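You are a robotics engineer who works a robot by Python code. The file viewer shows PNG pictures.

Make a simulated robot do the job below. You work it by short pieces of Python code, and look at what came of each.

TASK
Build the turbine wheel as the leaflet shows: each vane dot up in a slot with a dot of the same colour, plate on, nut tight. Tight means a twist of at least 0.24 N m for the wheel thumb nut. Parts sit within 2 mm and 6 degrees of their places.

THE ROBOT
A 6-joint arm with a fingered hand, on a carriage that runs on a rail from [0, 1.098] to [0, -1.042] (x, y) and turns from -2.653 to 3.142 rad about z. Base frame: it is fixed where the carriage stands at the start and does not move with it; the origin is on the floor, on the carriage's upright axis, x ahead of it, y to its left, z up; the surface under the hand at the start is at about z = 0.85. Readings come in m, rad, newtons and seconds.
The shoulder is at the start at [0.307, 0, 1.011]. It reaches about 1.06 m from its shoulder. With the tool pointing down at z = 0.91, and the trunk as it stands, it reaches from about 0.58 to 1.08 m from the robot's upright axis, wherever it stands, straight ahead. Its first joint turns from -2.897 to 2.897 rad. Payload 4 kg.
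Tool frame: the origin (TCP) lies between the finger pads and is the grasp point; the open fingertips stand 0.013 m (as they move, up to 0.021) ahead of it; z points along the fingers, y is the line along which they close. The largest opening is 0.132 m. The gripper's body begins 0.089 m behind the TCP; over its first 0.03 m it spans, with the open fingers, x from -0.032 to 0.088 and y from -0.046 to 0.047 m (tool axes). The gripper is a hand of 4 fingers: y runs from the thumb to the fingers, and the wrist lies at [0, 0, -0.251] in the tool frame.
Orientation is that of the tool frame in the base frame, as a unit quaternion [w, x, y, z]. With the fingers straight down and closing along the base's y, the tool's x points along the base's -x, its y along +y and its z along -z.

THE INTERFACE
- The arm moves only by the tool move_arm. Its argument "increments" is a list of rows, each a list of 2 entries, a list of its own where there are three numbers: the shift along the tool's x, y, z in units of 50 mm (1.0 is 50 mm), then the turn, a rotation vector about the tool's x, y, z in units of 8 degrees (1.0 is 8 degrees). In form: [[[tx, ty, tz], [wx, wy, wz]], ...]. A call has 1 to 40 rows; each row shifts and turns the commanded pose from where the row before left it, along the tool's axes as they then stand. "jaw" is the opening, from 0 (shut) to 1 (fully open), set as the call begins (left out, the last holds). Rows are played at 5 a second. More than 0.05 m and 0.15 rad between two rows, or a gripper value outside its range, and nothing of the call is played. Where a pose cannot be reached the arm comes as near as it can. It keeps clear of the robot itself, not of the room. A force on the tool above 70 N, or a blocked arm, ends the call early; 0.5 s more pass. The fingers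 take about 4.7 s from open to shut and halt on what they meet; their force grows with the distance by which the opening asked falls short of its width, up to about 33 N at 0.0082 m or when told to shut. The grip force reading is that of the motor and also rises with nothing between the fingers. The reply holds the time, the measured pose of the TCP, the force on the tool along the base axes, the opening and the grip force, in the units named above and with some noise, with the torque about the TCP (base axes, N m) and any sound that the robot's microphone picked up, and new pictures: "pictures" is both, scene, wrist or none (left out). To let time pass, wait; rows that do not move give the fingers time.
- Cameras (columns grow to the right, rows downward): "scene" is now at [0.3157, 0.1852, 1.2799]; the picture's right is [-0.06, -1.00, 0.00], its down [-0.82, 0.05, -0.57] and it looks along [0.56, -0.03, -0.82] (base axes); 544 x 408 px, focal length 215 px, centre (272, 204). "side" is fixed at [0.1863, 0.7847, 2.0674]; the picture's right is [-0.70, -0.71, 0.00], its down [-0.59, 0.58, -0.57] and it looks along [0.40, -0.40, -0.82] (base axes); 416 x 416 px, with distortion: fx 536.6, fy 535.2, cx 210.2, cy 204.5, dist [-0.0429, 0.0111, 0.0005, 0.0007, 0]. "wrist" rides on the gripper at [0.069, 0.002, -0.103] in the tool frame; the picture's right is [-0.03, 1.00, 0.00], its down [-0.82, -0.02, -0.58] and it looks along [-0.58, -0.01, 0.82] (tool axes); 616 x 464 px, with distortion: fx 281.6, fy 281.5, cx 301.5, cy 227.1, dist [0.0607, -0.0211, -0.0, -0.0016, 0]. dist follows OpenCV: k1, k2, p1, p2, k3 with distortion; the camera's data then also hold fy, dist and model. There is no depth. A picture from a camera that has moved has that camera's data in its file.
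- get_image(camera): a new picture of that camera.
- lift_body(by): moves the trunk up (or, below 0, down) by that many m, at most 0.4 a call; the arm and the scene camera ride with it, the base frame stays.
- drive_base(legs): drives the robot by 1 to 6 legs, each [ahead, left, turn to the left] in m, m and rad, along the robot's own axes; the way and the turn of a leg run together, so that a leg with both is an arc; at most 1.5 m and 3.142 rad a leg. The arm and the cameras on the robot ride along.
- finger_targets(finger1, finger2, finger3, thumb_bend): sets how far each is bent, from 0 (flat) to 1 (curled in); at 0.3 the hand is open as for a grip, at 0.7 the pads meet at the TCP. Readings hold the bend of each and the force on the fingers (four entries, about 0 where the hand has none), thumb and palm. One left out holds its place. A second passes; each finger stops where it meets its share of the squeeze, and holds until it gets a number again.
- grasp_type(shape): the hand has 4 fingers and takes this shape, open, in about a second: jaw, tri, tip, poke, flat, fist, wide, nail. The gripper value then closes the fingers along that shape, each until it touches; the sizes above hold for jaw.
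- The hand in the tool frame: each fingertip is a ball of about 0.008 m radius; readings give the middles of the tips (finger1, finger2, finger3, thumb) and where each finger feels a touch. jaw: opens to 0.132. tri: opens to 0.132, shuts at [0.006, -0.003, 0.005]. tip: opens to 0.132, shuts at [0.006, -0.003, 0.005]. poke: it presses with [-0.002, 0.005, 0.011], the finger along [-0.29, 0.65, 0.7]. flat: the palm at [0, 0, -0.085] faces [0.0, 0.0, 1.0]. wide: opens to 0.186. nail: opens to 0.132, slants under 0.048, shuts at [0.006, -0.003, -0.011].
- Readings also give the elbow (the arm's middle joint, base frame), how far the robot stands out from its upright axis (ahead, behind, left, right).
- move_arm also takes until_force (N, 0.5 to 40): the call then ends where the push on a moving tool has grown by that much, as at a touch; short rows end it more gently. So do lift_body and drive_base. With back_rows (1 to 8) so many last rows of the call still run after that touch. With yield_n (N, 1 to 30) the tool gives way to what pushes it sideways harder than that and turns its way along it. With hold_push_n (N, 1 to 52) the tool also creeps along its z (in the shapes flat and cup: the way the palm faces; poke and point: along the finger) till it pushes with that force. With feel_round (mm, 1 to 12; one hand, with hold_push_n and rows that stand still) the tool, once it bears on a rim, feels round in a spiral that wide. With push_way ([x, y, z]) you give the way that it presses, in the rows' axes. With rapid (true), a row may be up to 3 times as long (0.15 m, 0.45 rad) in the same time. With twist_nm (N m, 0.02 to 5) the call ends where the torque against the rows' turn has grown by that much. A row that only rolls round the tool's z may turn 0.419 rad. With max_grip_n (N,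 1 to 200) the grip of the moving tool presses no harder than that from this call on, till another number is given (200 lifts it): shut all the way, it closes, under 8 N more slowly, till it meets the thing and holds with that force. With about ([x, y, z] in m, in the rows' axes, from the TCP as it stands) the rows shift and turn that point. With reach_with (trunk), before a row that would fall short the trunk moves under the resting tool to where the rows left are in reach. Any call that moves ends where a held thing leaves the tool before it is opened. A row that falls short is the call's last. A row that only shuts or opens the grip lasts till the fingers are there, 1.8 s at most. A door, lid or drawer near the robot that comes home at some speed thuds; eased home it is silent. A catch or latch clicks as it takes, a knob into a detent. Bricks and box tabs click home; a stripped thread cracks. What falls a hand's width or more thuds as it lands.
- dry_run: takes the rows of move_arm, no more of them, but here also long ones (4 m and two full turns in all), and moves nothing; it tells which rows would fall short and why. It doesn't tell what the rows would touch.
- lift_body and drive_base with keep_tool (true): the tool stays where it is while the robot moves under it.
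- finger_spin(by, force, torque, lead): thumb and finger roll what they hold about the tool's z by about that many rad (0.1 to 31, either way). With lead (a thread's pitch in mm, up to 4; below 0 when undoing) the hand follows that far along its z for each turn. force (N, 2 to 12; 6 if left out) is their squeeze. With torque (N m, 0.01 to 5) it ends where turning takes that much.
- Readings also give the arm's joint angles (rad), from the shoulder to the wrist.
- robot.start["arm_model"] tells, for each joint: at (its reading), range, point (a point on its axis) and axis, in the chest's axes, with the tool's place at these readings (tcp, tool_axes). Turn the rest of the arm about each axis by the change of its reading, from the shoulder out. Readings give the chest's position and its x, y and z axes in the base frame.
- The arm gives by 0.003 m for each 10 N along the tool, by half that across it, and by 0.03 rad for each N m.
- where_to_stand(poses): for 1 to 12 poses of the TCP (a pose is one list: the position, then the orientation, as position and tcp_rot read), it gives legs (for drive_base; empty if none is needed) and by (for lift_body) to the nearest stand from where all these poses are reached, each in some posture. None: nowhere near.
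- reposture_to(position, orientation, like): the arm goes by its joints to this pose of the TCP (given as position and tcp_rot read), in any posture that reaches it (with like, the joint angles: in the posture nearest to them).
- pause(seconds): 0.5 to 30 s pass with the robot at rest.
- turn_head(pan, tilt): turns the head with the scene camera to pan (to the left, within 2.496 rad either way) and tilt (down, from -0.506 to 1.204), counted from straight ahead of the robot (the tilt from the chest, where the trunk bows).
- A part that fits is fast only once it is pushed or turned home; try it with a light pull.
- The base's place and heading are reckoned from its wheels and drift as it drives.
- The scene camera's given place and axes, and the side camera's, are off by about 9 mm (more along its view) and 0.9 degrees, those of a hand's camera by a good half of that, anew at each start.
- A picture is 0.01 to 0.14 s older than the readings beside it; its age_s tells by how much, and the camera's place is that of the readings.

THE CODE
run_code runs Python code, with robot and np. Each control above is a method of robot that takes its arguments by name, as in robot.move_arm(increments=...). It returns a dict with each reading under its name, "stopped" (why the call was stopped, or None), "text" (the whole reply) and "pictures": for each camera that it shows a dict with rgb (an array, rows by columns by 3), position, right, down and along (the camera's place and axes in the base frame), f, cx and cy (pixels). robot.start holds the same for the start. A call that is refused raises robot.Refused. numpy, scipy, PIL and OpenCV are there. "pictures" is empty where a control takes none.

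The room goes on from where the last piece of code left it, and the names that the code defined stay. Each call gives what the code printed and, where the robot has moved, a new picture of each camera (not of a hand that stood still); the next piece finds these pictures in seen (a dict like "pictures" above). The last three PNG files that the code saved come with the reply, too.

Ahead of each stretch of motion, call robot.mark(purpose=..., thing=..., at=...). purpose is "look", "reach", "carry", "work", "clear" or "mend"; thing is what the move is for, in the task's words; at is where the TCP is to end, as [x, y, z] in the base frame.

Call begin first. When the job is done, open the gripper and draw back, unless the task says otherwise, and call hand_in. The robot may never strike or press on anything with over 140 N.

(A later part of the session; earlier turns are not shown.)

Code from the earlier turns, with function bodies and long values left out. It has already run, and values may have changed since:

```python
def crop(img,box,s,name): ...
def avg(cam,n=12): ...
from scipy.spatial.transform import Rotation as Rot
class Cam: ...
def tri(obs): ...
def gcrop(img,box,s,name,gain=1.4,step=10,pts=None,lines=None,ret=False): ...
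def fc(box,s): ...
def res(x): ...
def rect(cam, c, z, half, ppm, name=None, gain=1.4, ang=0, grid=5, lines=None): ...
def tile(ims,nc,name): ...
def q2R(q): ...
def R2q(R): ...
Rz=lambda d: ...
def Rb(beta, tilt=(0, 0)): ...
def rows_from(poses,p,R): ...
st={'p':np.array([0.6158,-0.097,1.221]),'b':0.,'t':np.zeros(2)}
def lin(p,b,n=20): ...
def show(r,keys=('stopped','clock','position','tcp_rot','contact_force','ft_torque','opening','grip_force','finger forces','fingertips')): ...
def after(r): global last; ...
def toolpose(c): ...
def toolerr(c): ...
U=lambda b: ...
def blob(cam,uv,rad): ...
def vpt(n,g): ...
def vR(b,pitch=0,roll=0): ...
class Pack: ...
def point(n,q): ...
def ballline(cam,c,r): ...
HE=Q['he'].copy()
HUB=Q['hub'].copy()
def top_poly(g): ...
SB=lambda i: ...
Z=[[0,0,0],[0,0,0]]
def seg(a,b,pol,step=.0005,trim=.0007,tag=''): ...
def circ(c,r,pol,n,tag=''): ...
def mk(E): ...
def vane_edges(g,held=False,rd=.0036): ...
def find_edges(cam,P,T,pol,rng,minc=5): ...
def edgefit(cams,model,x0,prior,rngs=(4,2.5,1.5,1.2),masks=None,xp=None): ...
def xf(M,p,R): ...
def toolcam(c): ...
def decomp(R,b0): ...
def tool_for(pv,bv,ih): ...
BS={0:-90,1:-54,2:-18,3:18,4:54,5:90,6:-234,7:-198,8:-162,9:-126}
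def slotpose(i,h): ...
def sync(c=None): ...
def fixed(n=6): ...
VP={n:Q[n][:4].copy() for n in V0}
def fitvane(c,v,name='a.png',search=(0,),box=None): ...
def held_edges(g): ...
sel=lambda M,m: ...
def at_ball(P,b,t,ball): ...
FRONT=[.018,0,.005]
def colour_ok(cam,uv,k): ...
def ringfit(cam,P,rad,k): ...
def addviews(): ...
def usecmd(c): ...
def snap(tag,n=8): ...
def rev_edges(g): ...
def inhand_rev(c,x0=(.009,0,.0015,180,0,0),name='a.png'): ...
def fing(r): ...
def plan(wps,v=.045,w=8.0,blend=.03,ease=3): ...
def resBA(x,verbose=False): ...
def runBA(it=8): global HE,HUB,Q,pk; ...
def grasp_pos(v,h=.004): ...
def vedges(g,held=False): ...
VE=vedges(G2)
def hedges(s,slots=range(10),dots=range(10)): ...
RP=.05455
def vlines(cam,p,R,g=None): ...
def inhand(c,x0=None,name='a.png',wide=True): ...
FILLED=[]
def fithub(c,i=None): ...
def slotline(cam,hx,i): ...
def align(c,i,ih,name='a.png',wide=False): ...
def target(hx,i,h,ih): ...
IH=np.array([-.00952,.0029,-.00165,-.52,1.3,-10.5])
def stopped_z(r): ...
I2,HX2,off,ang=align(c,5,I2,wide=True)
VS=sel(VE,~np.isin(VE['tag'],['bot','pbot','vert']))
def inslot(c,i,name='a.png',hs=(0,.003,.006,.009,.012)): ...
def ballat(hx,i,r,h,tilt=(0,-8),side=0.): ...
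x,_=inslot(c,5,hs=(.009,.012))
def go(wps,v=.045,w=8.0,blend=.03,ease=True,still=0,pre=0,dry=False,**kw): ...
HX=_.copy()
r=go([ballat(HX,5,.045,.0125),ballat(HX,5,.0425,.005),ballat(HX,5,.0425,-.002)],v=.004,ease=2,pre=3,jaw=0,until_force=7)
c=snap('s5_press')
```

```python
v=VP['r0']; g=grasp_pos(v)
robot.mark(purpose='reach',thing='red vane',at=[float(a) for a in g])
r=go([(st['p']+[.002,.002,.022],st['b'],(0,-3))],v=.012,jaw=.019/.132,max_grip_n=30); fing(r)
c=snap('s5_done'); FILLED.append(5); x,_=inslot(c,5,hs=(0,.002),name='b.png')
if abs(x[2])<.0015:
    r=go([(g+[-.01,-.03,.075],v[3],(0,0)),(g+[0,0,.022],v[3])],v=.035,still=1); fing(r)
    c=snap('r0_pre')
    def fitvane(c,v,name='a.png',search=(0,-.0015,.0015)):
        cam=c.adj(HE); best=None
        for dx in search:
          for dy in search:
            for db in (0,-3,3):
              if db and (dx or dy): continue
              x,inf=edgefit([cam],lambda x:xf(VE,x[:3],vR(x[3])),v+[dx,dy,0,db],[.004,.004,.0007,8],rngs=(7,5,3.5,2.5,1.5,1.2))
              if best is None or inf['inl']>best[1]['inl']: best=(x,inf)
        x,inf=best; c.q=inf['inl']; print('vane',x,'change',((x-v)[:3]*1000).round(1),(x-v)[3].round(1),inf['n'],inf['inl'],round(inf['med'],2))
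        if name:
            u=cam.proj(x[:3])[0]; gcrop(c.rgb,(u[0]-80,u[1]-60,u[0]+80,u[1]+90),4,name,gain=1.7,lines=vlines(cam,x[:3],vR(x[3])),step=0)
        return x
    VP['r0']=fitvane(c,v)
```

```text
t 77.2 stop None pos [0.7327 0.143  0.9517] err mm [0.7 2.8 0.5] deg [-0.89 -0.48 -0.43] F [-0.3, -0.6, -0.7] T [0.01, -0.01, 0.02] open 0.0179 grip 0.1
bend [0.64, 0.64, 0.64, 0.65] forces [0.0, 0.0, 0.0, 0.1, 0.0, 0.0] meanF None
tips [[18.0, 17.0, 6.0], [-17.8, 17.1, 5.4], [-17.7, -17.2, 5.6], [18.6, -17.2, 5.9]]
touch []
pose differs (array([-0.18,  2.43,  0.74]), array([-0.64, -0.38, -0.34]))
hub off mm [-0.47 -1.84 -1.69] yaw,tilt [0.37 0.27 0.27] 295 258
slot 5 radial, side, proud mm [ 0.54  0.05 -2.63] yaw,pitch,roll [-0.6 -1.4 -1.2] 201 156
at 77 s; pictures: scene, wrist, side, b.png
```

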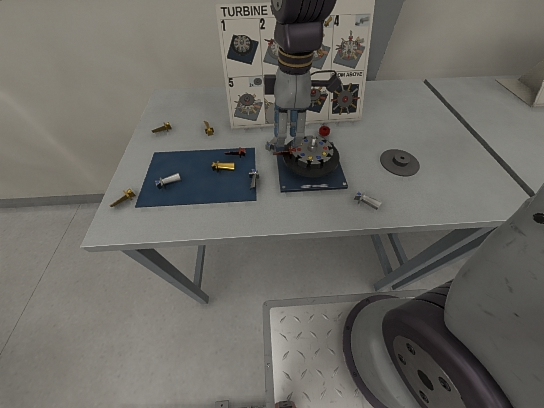

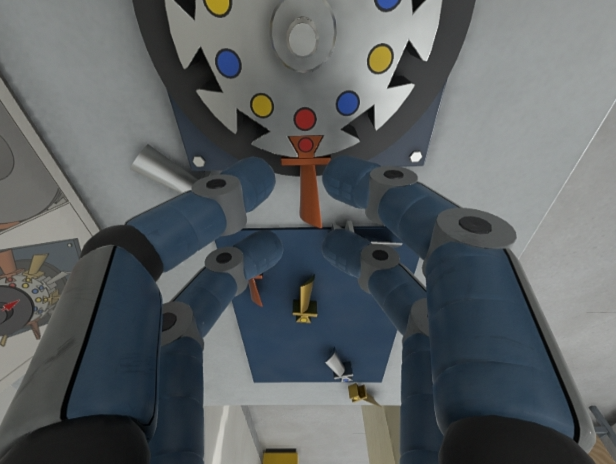

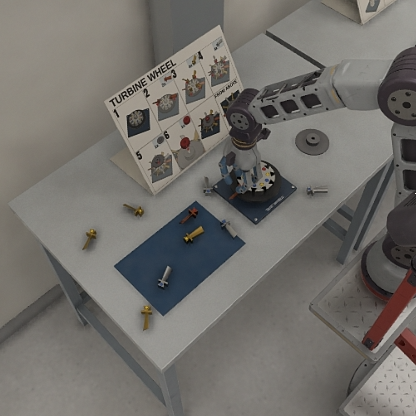

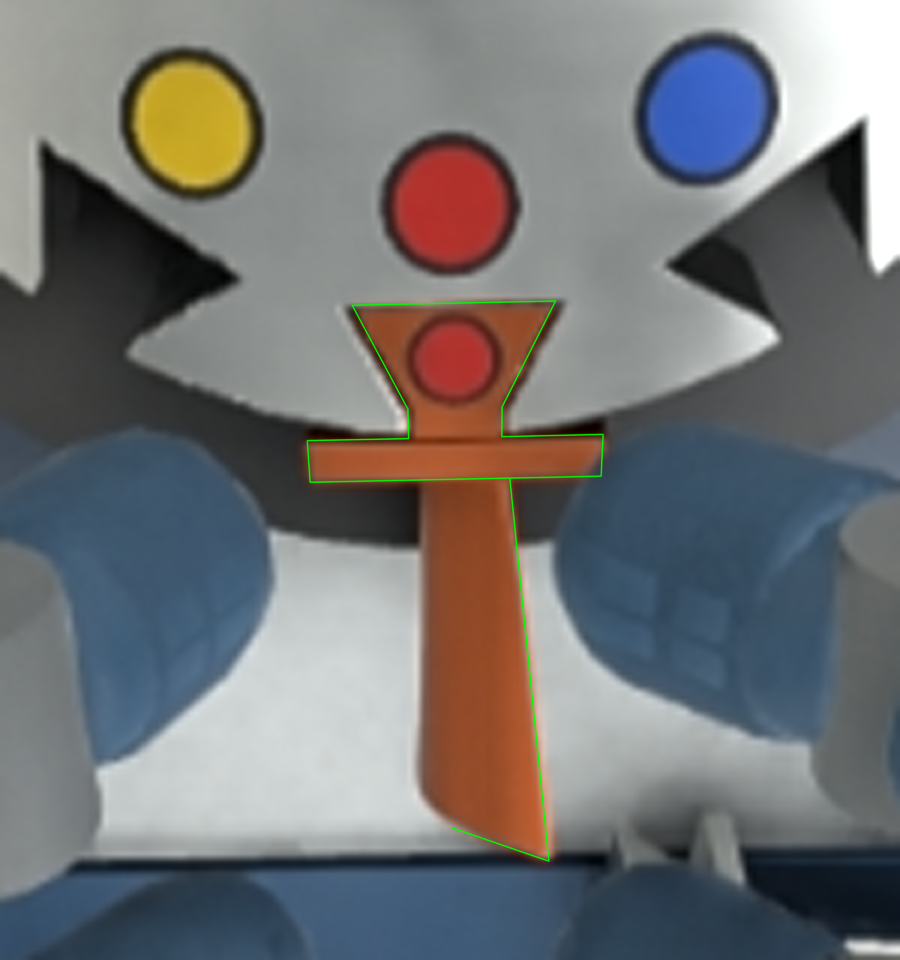

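```python
HUB[:4]=[.7306,.0777,.9139,.05]
def resync(c,usehub=True):
    k=c.copy(); k.pos,k.R=c.rep; p,R=toolpose(k)
    R=Rot.from_matrix([R,q2R(c.read['tcp_rot'])]).mean().as_matrix(); p=(p+np.array(c.read['position']))/2
    b,t=decomp(R,st['b']); old=dict(st); st.update(p=p,b=b,t=t); rep=c.rep; c.st=dict(st); usecmd(c)
    if usehub:
        hx=fithub(c); st['p']=st['p']-(hx[:3]-HUB[:3])*.7; c.st=dict(st); usecmd(c)
    c.rep=rep; print('resync',((st['p']-old['p'])*1e3).round(1),round(st['b']-old['b'],2),(st['t']-old['t']).round(2))
VS=sel(VE,~np.isin(VE['tag'],['bot','pbot','vert']))
VSF=sel(VE,~np.isin(VE['tag'],['bot','pbot','vert','flank','neck','back']))
def inslot(c,i,name='a.png',hs=(0,.003,.006,.009,.012),flush=False):
    hx=fithub(c,i); cam=c.adj(HE); Rs=vR(*hx[3:])@Rz(BS[i]); best=None; M=VSF if flush else VS
    def pose(x):
        R=Rs@vR(*x[3:]); return hx[:3]+Rs@np.array([RP-.009+x[0],x[1],0])+R@np.array([.009,0,x[2]]),R
    for h in hs:
      for pt in ((0,3) if flush else (0,6,12,17)):
        x,inf=edgefit([cam],lambda x:xf(M,*pose(x)),[0,0,h,0,pt,0],[.0004,.0004,.002,2,3,2],rngs=(4,2.5,1.5,1.2),xp=[.0003,0,h,0,pt,0])
        if best is None or inf['inl']>best[1]['inl']: best=(x,inf)
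    x,inf=best; print('slot',i,'radial, side, proud mm',(x[:3]*1000).round(2),'yaw,pitch,roll',x[3:].round(1),inf['n'],inf['inl'])
    if name:
        u=cam.proj(pose(x)[0])[0]; gcrop(c.rgb,(u[0]-75,u[1]-75,u[0]+75,u[1]+85),4.5,name,gain=1.6,lines=vlines(cam,*pose(x))[::3],step=0)
    return x,hx
def fitvane(c,v,name='a.png',search=(0,-.0015,.0015)):
    cam=c.adj(HE); best=None
    for dx in search:
      for dy in search:
        for db in (0,-3,3):
          if db and (dx or dy): continue
          x,inf=edgefit([cam],lambda x:xf(VE,x[:3],vR(x[3])),v+[dx,dy,0,db],[.004,.004,.0007,8],rngs=(7,5,3.5,2.5,1.5,1.2))
          if best is None or inf['inl']>best[1]['inl']: best=(x,inf)
    x,inf=best; c.q=inf['inl']; print('vane',x,'change',((x-v)[:3]*1000).round(1),(x-v)[3].round(1),inf['n'],inf['inl'],round(inf['med'],2))
    if name:
        u=cam.proj(x[:3])[0]; gcrop(c.rgb,(u[0]-80,u[1]-60,u[0]+80,u[1]+90),4,name,gain=1.7,lines=vlines(cam,x[:3],vR(x[3])),step=0)
    return x
resync(c); inslot(c,5,name=None,hs=(0,),flush=True)
r=go([(g+[-.01,-.03,.075],v[3],(0,0)),(g+[0,0,.022],v[3])],v=.035,still=1); fing(r)
c=snap('r0_pre'); VP['r0']=fitvane(c,v)
```

```text
hub off mm [-0.73  0.07  0.15] yaw,tilt [ 0.04  0.1  -0.02] 295 269
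resync [0.7 2.6 0.5] -0.37 [0.43 0.77]
hub off mm [-0.22  0.02  0.05] yaw,tilt [ 0.04  0.09 -0.03] 295 267
slot 5 radial, side, proud mm [ 0.15  0.01 -1.68] yaw,pitch,roll [-0.7 -0.2 -0.7] 140 120
t 79.3 stop None pos [0.7839 0.2721 0.8945] err mm [-1.7 -0.3 -1.6] deg [ 0.08  0.08 -0.03] F [0.1, -0.4, 0.4] T [0.0, 0.02, 0.01] open 0.0179 grip 0.0
bend [0.64, 0.64, 0.64, 0.65] forces [0.0, 0.0, 0.0, 0.0, 0.0, 0.0] meanF None
tips [[18.0, 17.0, 6.0], [-17.8, 17.1, 5.4], [-17.7, -17.2, 5.6], [18.6, -17.2, 5.9]]
touch []
vane [ 0.7871  0.2639  0.8726 89.4545] change [1.6 0.5 0.1] 0.1 237 232 0.09
at 79 s; pictures: scene, wrist, side, a.png
```

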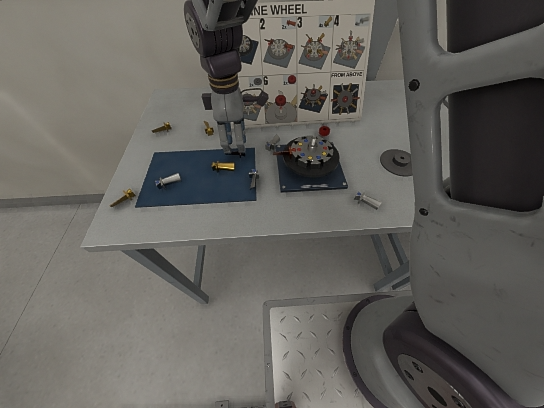

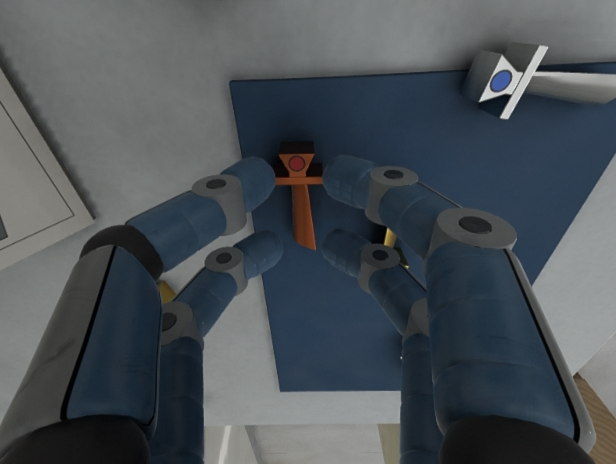

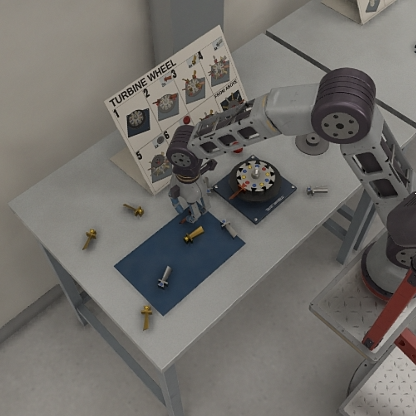

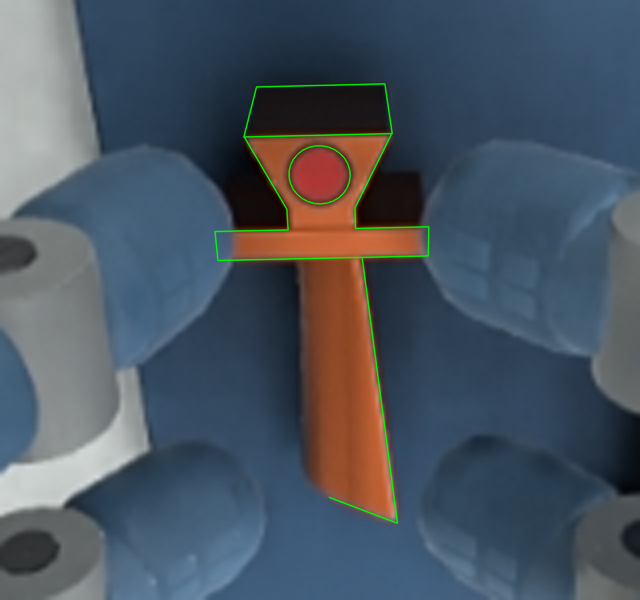

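```python
def pick(n,slot,thing,h=.0042,f=(.72,.665)):
    global c,IH
    v=VP[n]; g=grasp_pos(v,h)
    r=go([(g,v[3])],v=.02)
    r=after(robot.finger_targets(finger1=f[0],thumb_bend=f[1],finger2=.625)); fing(r)
    c=snap(n+'_grip'); IH=inhand(c,name='b.png')
    robot.mark(purpose='carry',thing=thing,at=[float(a) for a in target(HUB,slot,-.005,IH)[0]])
    r=go([(st['p']+[0,0,.018],st['b'])],v=.008); fing(r)
    c=snap(n+'_lift'); IH=inhand(c,IH+[0,0,-.0005,0,2,0])
pick('r0',0,'red vane')
```

```text
t 80.3 stop None pos [0.7865 0.273  0.8731] err mm [-0.7  0.1 -0.8] deg [ 0.   0.  -0.1] F [-0.9, -0.3, -0.4] T [-0.01, 0.04, 0.02] open 0.0179 grip 0.0
t 81.4 stop None pos [0.7865 0.2729 0.8733] err mm [-0.7  0.  -0.6] deg [ 0.   0.  -0.1] F [-0.5, 0.3, -1.2] T [0.02, 0.02, -0.01] open 0.0089 grip 10.7
bend [0.7, 0.62, 0.64, 0.66] forces [11.5, 0.0, 0.0, 0.1, 11.1, 0.0] meanF [-0.57, -0.15, 0.28]
tips [[17.9, 6.0, 5.2], [-17.8, 20.9, 5.0], [-17.7, -17.2, 5.6], [18.4, -17.0, 6.1]]
touch [[20.0, 3.5, 5.2], None, None, [20.5, -12.3, 5.8]]
in hand mm [-9.24 -4.52 -1.84] yaw,pitch,roll [ 2.05 -0.13  2.38] n 186 180 0.1
t 82.7 stop None pos [0.7852 0.273  0.8906] err mm [-2.   0.1 -1.3] deg [ 0.   0.  -0.1] F [0.5, 0.0, -0.5] T [0.03, 0.01, 0.01] open 0.0088 grip 12.0
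bend [0.7, 0.62, 0.64, 0.65] forces [11.7, 0.0, 0.1, 0.0, 11.8, 0.1] meanF None
tips [[18.5, 7.9, 4.8], [-17.8, 20.9, 5.0], [-17.7, -17.2, 5.6], [18.7, -16.6, 5.2]]
touch [[20.5, 4.6, 5.4], None, None, [20.0, -12.4, 5.0]]
in hand mm [-9.49 -3.85 -2.25] yaw,pitch,roll [-0.22  2.29  0.43] n 186 178 0.09
at 83 s; pictures: scene, wrist, side, b.png, a.png
```

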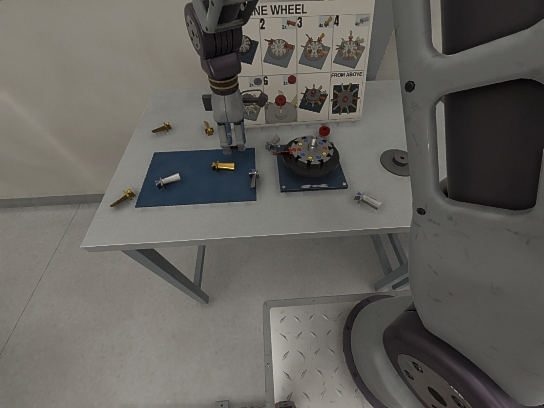

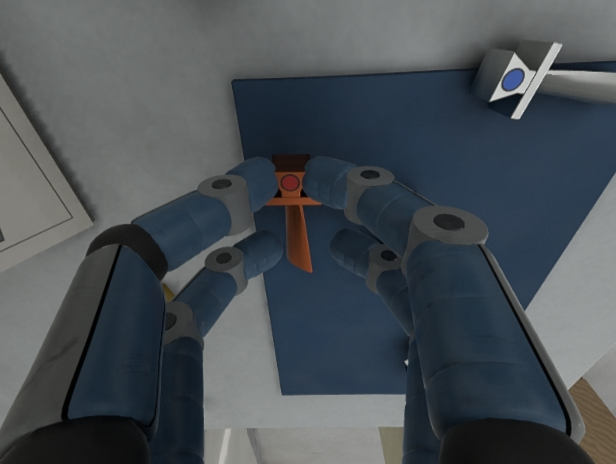

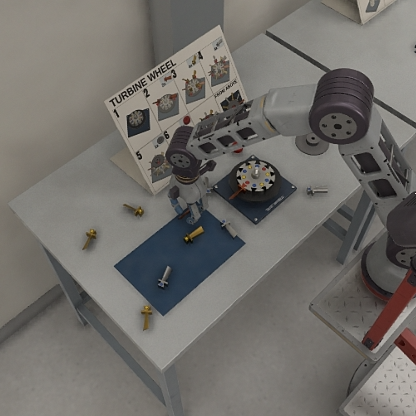

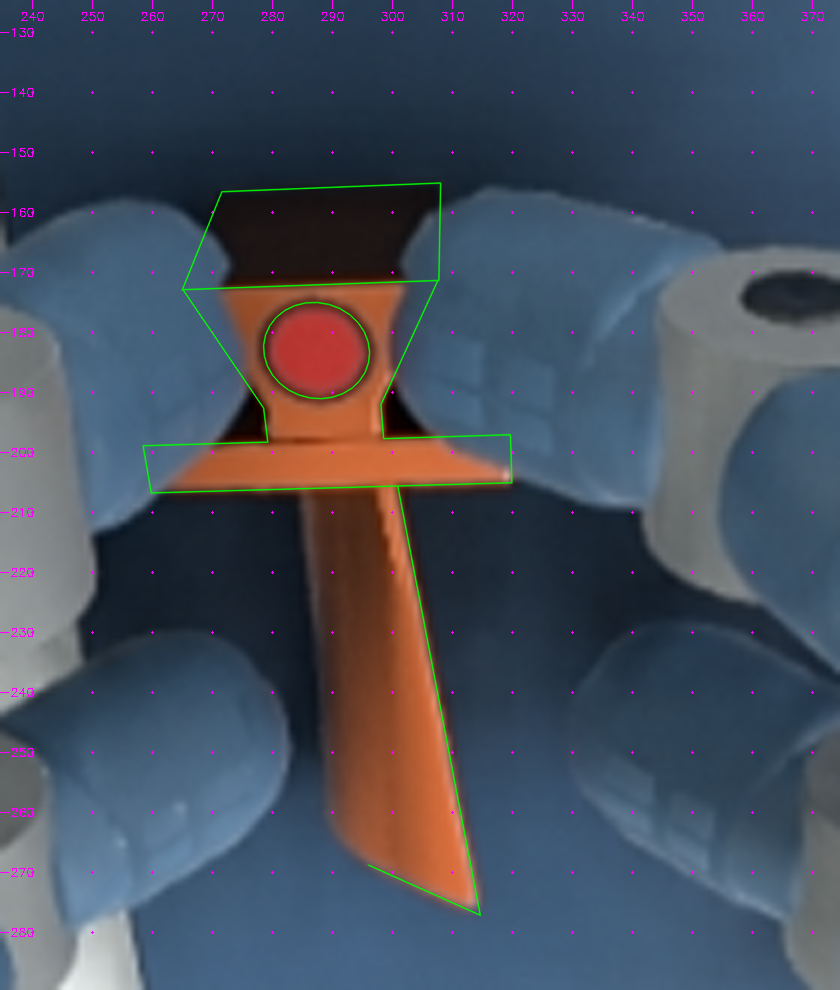

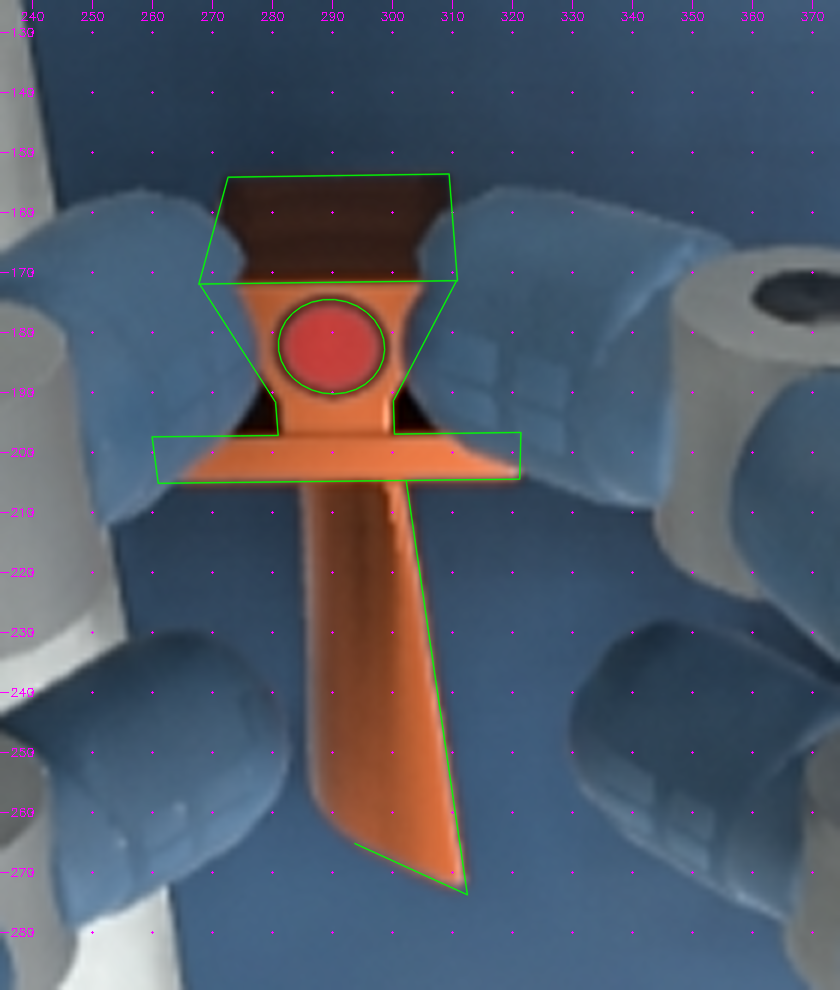

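```python
def carry(slot,via,h=.005,v=.016,w=7.5,ease=6,blend=.06):
    global c,IH,HX,off,IHL
    IHL=IH.copy()
    T=target(HUB,slot,h,IH); P=[st['p']]+[np.array(q,float) for q in via]+[T[0]]
    s=np.cumsum([np.linalg.norm(P[k+1]-P[k]) for k in range(len(P)-1)]); s=s/s[-1]
    W_=[(P[k+1],st['b']+(T[1]-st['b'])*s[k],st['t']+(T[2]-st['t'])*s[k]) for k in range(len(P)-1)]
    txt,n=go(W_,v=v,w=w,ease=ease,blend=blend,dry=True); print(txt.split('\n')[0],n); assert txt.startswith('every')
    r=go(W_,v=v,w=w,ease=ease,blend=blend,still=1); fing(r)
    c=snap('s%d_hover'%slot)
    if r['stopped']: return
    IH,HX,off,ang=align(c,slot,IH)
carry(0,[[.81,.16,.945],[.80,.03,.955],[.745,.012,.952]])
```

```text
every row is in reach 29
t 88.9 stop None pos [0.734  0.0129 0.9393] err mm [-0.6 -0.9  0.8] deg [ 0.11 -0.18  0.37] F [-0.2, 0.5, -0.4] T [0.02, -0.02, -0.03] open 0.0088 grip 11.9
bend [0.7, 0.62, 0.64, 0.65] forces [11.7, 0.1, 0.0, 0.0, 11.7, 0.1] meanF None
tips [[18.5, 7.9, 4.8], [-17.8, 20.9, 5.0], [-17.7, -17.2, 5.6], [18.7, -16.6, 5.2]]
touch [[19.4, 3.6, 4.8], None, None, [20.0, -11.6, 4.8]]
in hand mm [-9.62 -3.86 -2.02] yaw,pitch,roll [-0.5   3.03  0.15] n 185 164 0.1
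hub off mm [ 0.33 -0.4  -0.64] yaw,tilt [-0.28  0.08 -0.  ] 326 295
root bottom against slot: radial, side, height mm [-0.76 -0.11  5.98] yaw,pitch,roll [ 0.04  0.74 -0.19]
at 89 s; pictures: scene, wrist, side, a.png
```

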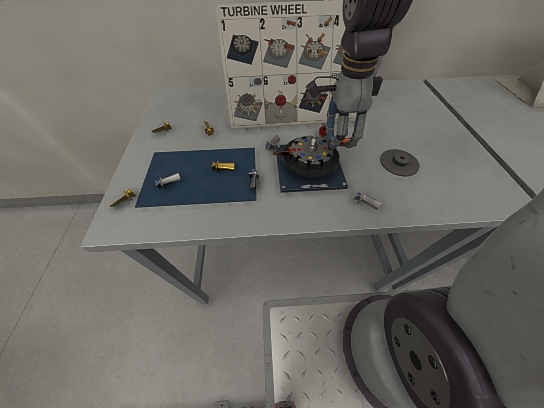

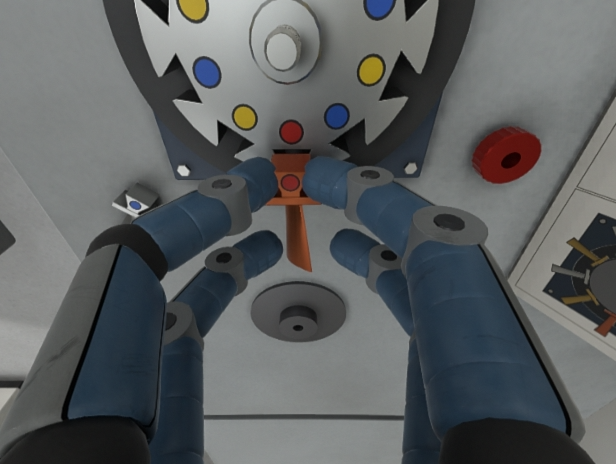

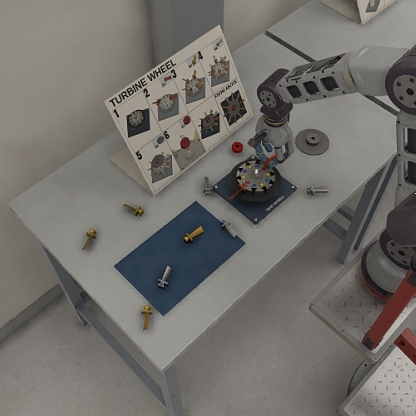

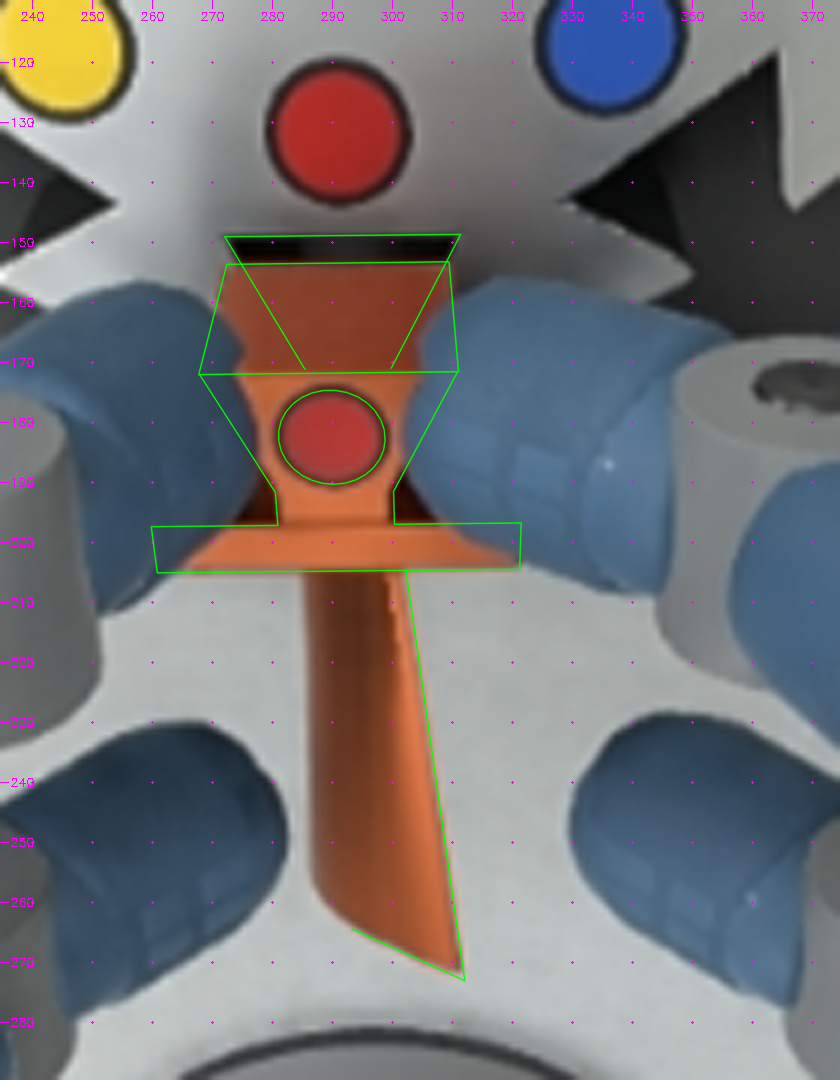

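```python
def tipz(p,b,t,r=None):
    ft=np.array((r or last)['fingertips'])[[0,3]]; return (ft@Rb(b,t).T+p)[:,2].min()-.008
def near(slot,h=.0013):
    global c,IH,HX,off
    T=target(HX,slot,h,IH); T=(T[0]+.00015*U(BS[slot]),T[1],T[2])
    r=go([T],v=.005,ease=2)
    c=snap('s%d_near'%slot); IH,HX,off,ang=align(c,slot,IH,name='b.png')
def insert(slot):
    global c,XS,HX2
    d=-(off[0]-.00015)*U(BS[slot])-off[1]*U(BS[slot]+90)
    p1=st['p']+d-[0,0,max(0,off[2]-.0006)]; p2=p1-[0,0,tipz(p1,st['b'],st['t'])-HX[2]-.0002]
    print('planned depth',(st['p'][2]-p2[2]-off[2])*1000)
    r=go([(p1,st['b']),(p2,st['b'])],v=.002,ease=2,blend=.0003,until_force=3.5); fing(r)
    c=snap('s%d_in'%slot); XS,HX2=inslot(c,slot,hs=(.011,.014,.017))
near(0)
if abs(off[0]-.00015)<.0008 and abs(off[1])<.0008: insert(0)
```

```text
t 89.7 stop None pos [0.7338 0.0128 0.934 ] err mm [-0.8 -0.3 -0.1] deg [0.03 0.24 0.17] F [-0.5, 0.2, -0.5] T [-0.04, -0.01, 0.0] open 0.0088 grip 11.5
in hand mm [-9.55 -3.86 -2.13] yaw,pitch,roll [-0.49  3.04  0.19] n 186 172 0.1
hub off mm [ 0.18 -0.57 -0.74] yaw,tilt [-0.08 -0.1   0.01] 321 278
root bottom against slot: radial, side, height mm [ 0.05 -0.01  1.31] yaw,pitch,roll [-0.19  0.   -0.07]
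planned depth 5.281397181841879
t 91.5 stop stopped in row 5: the force on the tool changed by as much as was asked; the commanded pose now lies on the row's line, as far along as the tool got pos [0.7341 0.0115 0.9289] err mm [-0.5 -1.5 -0. ] deg [0.35 0.24 0.09] F [0.3, 0.2, 1.6] T [0.06, 0.01, -0.04] open 0.0091 grip 10.9
bend [0.71, 0.62, 0.64, 0.66] forces [9.7, 0.0, 0.1, 0.0, 12.1, 0.1] meanF None
tips [[17.6, 7.5, 3.8], [-17.8, 20.9, 5.0], [-17.7, -17.2, 5.6], [18.2, -16.3, 6.3]]
touch [[20.4, 3.3, 4.5], None, None, [19.7, -13.9, 7.4]]
hub off mm [-0.04 -0.77 -1.11] yaw,tilt [-0.05 -0.1  -0.14] 324 265
slot 0 radial, side, proud mm [ 0.35 -0.21 12.79] yaw,pitch,roll [1.7 1.2 5.9] 160 142
at 92 s; pictures: scene, wrist, side, b.png, a.png
```

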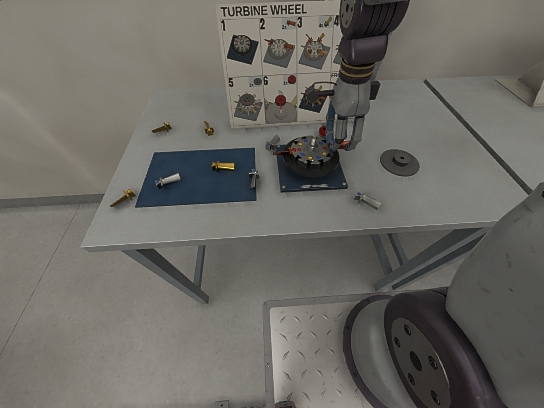

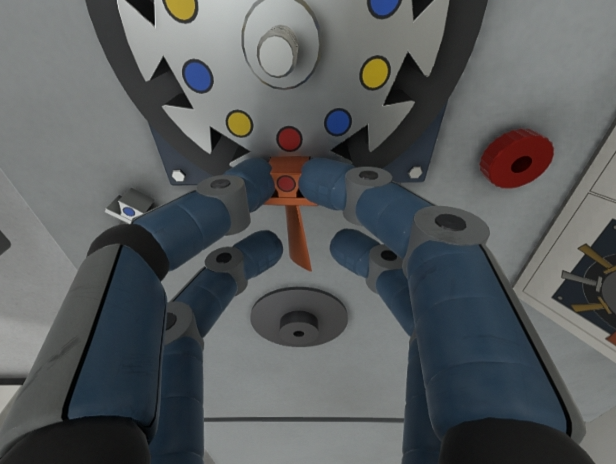

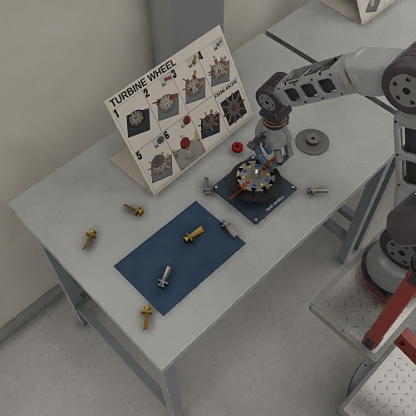

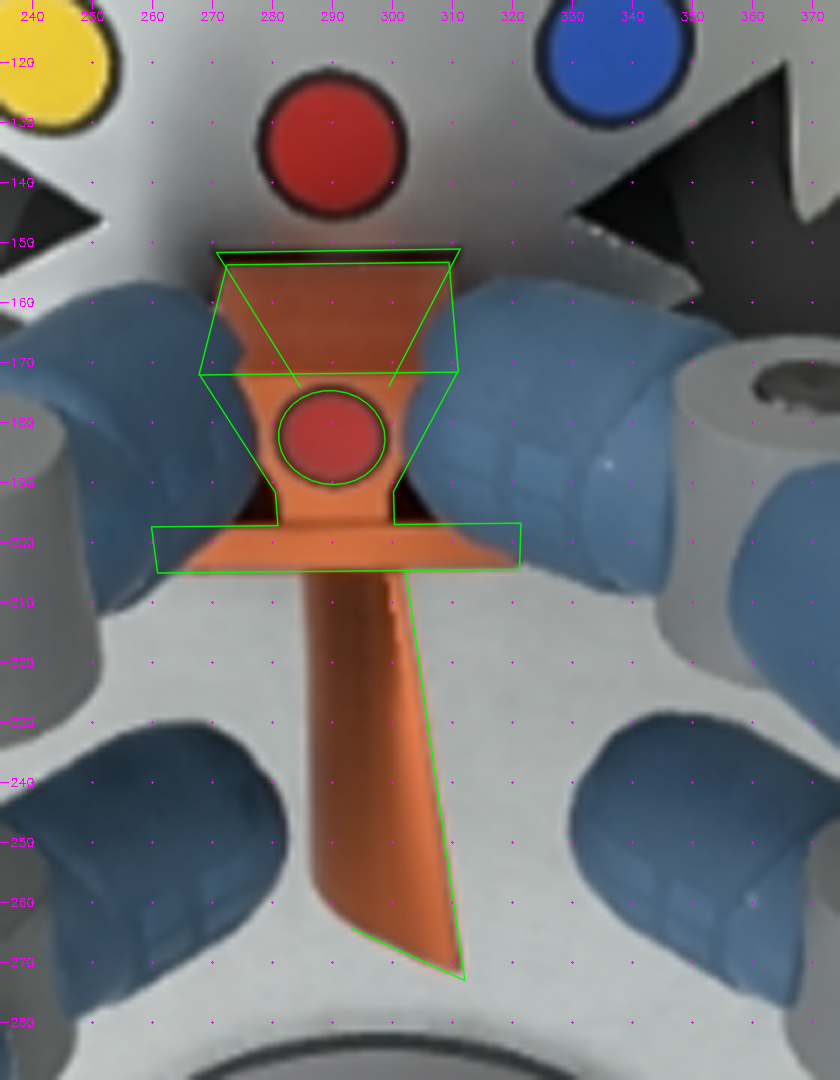

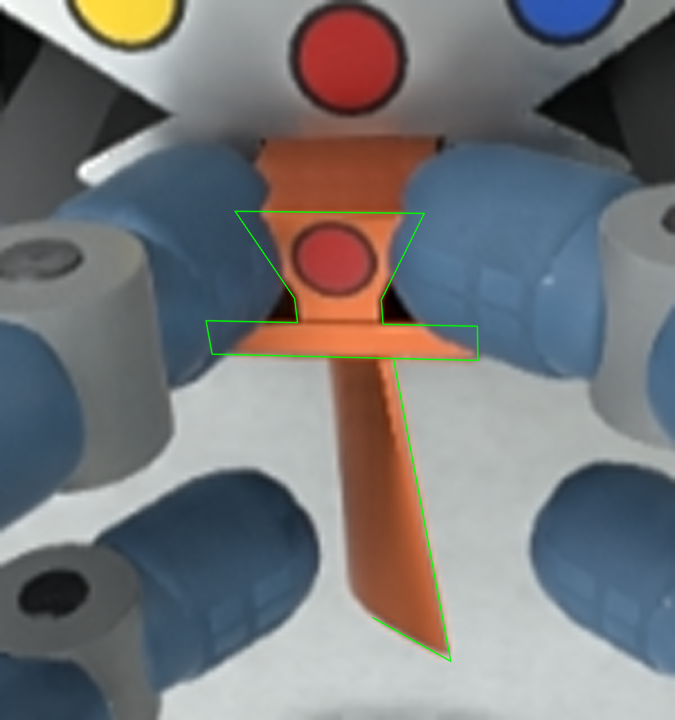

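```python
def release(slot):
    global c,XS,HX2
    ft=np.array(last['fingertips']); yc=(ft[0,1]+ft[3,1])/2
    r=after(robot.finger_targets(finger1=float(.64-yc/.165),thumb_bend=float(.65+yc/.165))); fing(r)
    c=snap('s%d_rel'%slot); XS,HX2=inslot(c,slot,hs=(0,.004,.008,.011,.013))
release(0)
```

```text
t 92.8 stop None pos [0.7353 0.0121 0.9287] err mm [ 0.7 -0.9 -0.2] deg [0.11 0.32 0.09] F [-0.3, 0.0, 1.1] T [0.04, 0.01, -0.02] open 0.0192 grip 1.0
bend [0.66, 0.62, 0.64, 0.63] forces [0.6, 0.0, 0.0, 0.1, 0.8, 0.0] meanF [-0.02, -0.02, 0.85]
tips [[18.0, 14.6, 4.9], [-17.8, 20.9, 5.0], [-17.7, -17.2, 5.6], [19.7, -20.8, 5.1]]
touch [[23.4, 12.7, 13.8], None, None, [20.7, -17.2, 8.9]]
hub off mm [ 0.24 -0.69 -0.26] yaw,tilt [-0.11 -0.09  0.01] 319 271
slot 0 radial, side, proud mm [ 0.73  0.01 11.18] yaw,pitch,roll [-0.7 12.8 -3. ] 204 179
at 93 s; pictures: scene, wrist, side, a.png
```

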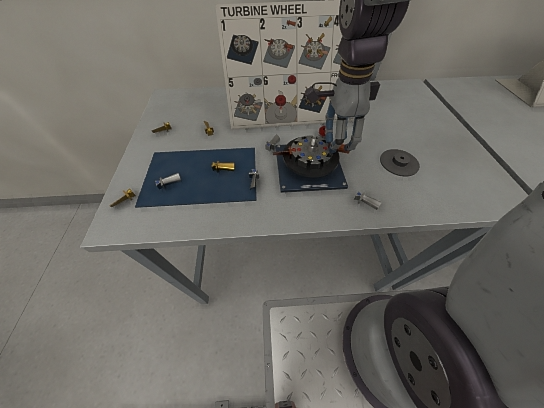

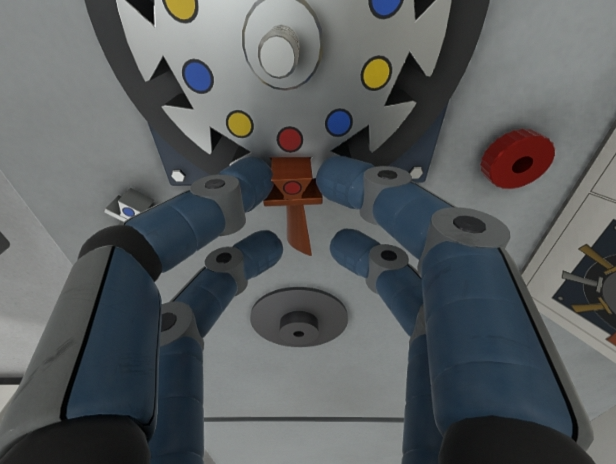

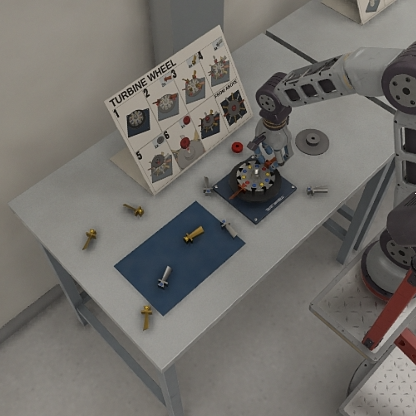

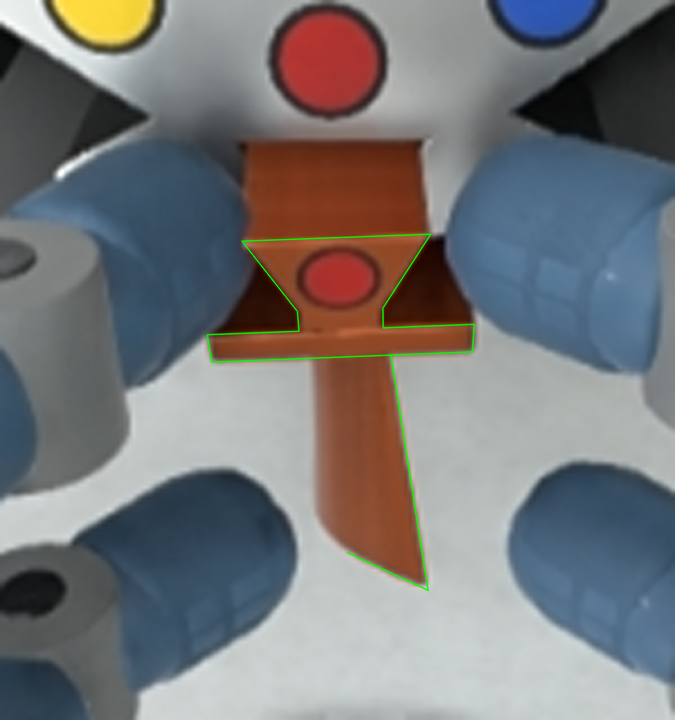

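```python
def press(slot,thing):
    global c,XS,HX2
    hx=HX2
    robot.mark(purpose='work',thing=thing,at=[float(a) for a in ballat(hx,slot,.0425,0)[0]])
    top=XS[2]+.0045*np.sin(np.radians(XS[4])); rr=.0425+XS[2]*np.sin(np.radians(XS[4]))
    A=ballat(hx,slot,rr,top+.004)
    r=go([(st['p']+[0,0,.007]-.0005*U(BS[slot]),st['b']),A],v=.012,blend=.005)
    r=go([ballat(hx,slot,rr,top),ballat(hx,slot,.0425,min(.005,top/2)),ballat(hx,slot,.0425,-.0006)],v=.0045,ease=2,pre=3,jaw=0,max_grip_n=12,until_force=12); fing(r)
    return r
def leave(slot,nxt,thing,jaw=.019,mg=30):
    global c,XS
    d=np.r_[(nxt-st['p'])[:2],0]; d/=np.linalg.norm(d)
    robot.mark(purpose='reach',thing=thing,at=[float(a) for a in nxt])
    r=go([(st['p']+.004*d+[0,0,.024],st['b'],(0,-3))],v=.012,jaw=jaw/.132,max_grip_n=mg)
    c=snap('s%d_done'%slot)
    if slot not in FILLED: FILLED.append(slot)
    resync(c); XS,_=inslot(c,slot,hs=(-.001,.002),flush=True,name='c.png')
def approach(n,via=(),h=.022):
    global c
    v=VP[n]; g=grasp_pos(v)
    P=[st['p']]+[np.array(q,float) for q in via]+[g+[0,0,.06]]
    s=np.cumsum([np.linalg.norm(P[k+1]-P[k]) for k in range(len(P)-1)]); s=s/s[-1]
    W_=[(P[k+1],st['b']+(v[3]-st['b'])*s[k],st['t']*(1-s[k])) for k in range(len(P)-1)]+[(g+[0,0,h],v[3])]
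    txt,nn=go(W_,v=.04,w=8.3,blend=.05,dry=True); print(txt.split('\n')[0],nn); assert txt.startswith('every')
    r=go(W_,v=.04,w=8.3,blend=.05,still=1)
    c=snap(n+'_pre'); VP[n]=fitvane(c,v)
press(0,'red vane')
leave(0,grasp_pos(VP['y0']),'yellow vane')
```

```text
t 94.2 stop None pos [0.7308 0.0146 0.944 ] err mm [ 0.1 -0.3 -1.3] deg [-0.11  0.01  0.27] F [0.0, -0.7, 0.7] T [-0.01, -0.02, 0.01] open 0.0211 grip 0.1
t 97.0 stop None pos [0.7306 0.0179 0.9297] err mm [-0.1  0.5  1.2] deg [ 0.13 -0.08  0.19] F [-0.2, -0.2, 6.5] T [0.13, 0.04, 0.03] open 0.0 grip 11.7
bend [0.72, 0.71, 0.72, 0.71] forces [0.0, 0.1, 0.0, 0.0, 0.1, 0.0] meanF None
tips [[17.8, 3.8, 5.7], [-17.8, 7.8, 4.5], [-17.6, -4.5, 5.6], [18.1, -6.2, 4.2]]
touch []
t 98.5 stop None pos [0.7297 0.0214 0.9521] err mm [-1.1  0.  -0.4] deg [-0.16  0.25  0.18] F [1.1, 0.1, 0.8] T [-0.01, 0.02, 0.02] open 0.0183 grip 0.2
hub off mm [-0.99 -0.3   0.32] yaw,tilt [ 0.06 -0.02  0.  ] 358 340
resync [-0.3  0.9  0.3] 0.17 [ 0.16 -0.14]
hub off mm [-0.3  -0.09  0.09] yaw,tilt [ 0.07 -0.03  0.01] 358 341
slot 0 radial, side, proud mm [ 0.48 -0.29 -2.16] yaw,pitch,roll [ 0.1 -0.6  0.5] 144 128
at 98 s; pictures: scene, wrist, side, c.png
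```

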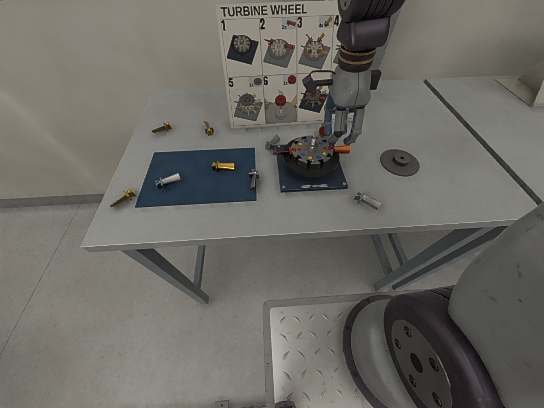

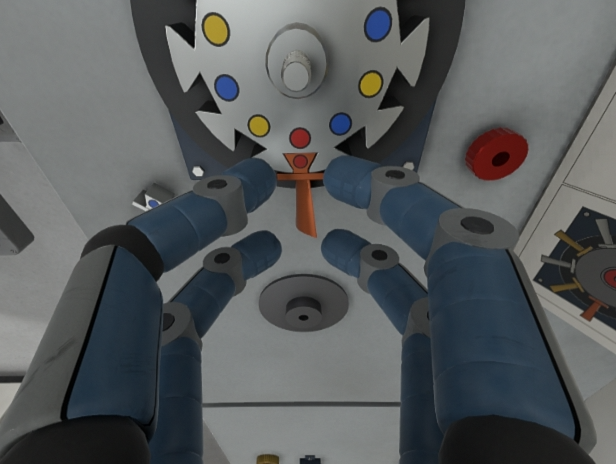

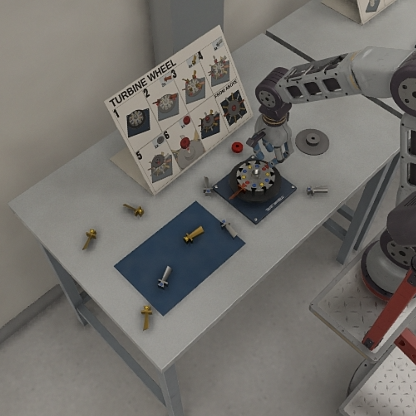

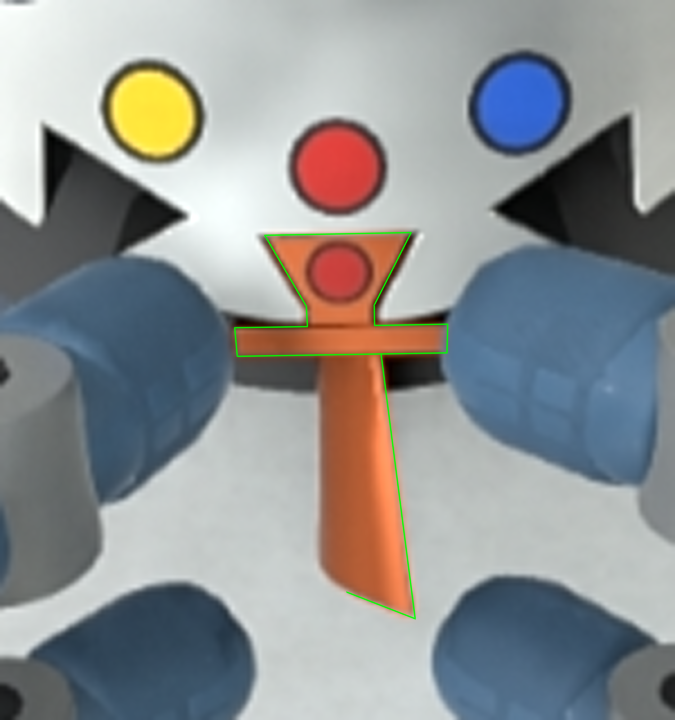

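```python
def pick(n,slot,thing,h=.0042,f=(.72,.668),at=None):
    global c,IH
    v=VP[n]; g=grasp_pos(v,h)
    r=go([(g,v[3])],v=.02)
    r=after(robot.finger_targets(finger1=f[0],thumb_bend=f[1],finger2=.63,finger3=.625)); fing(r)
    c=snap(n+'_grip'); IH=inhand(c,name=None)
    robot.mark(purpose='carry',thing=thing,at=[float(a) for a in (target(HUB,slot,-.005,IH)[0] if at is None else at)])
    r=go([(st['p']+[0,0,.018 if at is None else .011],st['b'])],v=.008); fing(r)
    c=snap(n+'_lift'); IH=inhand(c,IH+[0,0,-.0005,0,2,0],name='b.png')
approach('y0',[[.731,.035,.995],[.732,.15,.99]])
if c.q>190: pick('y0',7,'yellow vane')
```

```text
every row is in reach 11
t 101.0 stop None pos [0.7337 0.3119 0.8952] err mm [ 0.3 -0.7 -0.5] deg [ 0.17  0.15 -0.1 ] F [-0.6, 0.9, -0.3] T [0.0, 0.01, 0.02] open 0.0183 grip 0.0
vane [  0.7354   0.3216   0.872  -97.9662] change [ 0.8  0.1 -0.2] -0.2 236 231 0.1
t 102.0 stop None pos [0.735  0.3118 0.8731] err mm [ 0.8 -0.9 -0.2] deg [0.17 0.15 0.1 ] F [-0.2, 0.5, 0.2] T [0.02, 0.0, -0.04] open 0.0183 grip 0.1
t 103.1 stop None pos [0.7348 0.3119 0.8734] err mm [ 0.6 -0.8  0.1] deg [0.17 0.15 0.1 ] F [0.4, -0.5, -0.4] T [0.02, 0.0, 0.02] open 0.0093 grip 10.8
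bend [0.71, 0.63, 0.62, 0.66] forces [10.8, 0.0, 0.0, 0.0, 10.6, 0.0] meanF [0.43, -0.17, 0.38]
tips [[18.5, 7.4, 3.2], [-17.3, 19.4, 4.9], [-18.3, -21.1, 4.9], [17.6, -17.6, 6.0]]
touch [[19.9, 2.9, 5.2], None, None, [20.1, -12.8, 6.2]]
in hand mm [-9.24 -5.11 -1.55] yaw,pitch,roll [ 0.73 -1.14  3.95] n 187 182 0.09
t 104.4 stop None pos [0.7342 0.312  0.8916] err mm [ 0.  -0.7  0.3] deg [0.17 0.15 0.26] F [0.3, -0.4, 0.6] T [0.0, -0.01, 0.01] open 0.0092 grip 11.0
bend [0.7, 0.63, 0.62, 0.66] forces [11.1, 0.1, 0.0, 0.0, 11.0, 0.0] meanF None
tips [[17.5, 8.7, 3.8], [-17.3, 19.4, 4.9], [-18.3, -21.1, 4.9], [18.5, -16.3, 5.9]]
touch [[19.8, 2.4, 4.7], None, None, [20.3, -12.1, 6.2]]
in hand mm [-9.3  -4.63 -1.8 ] yaw,pitch,roll [0.54 1.33 3.61] n 187 178 0.1
at 104 s; pictures: scene, wrist, side, a.png, b.png
```

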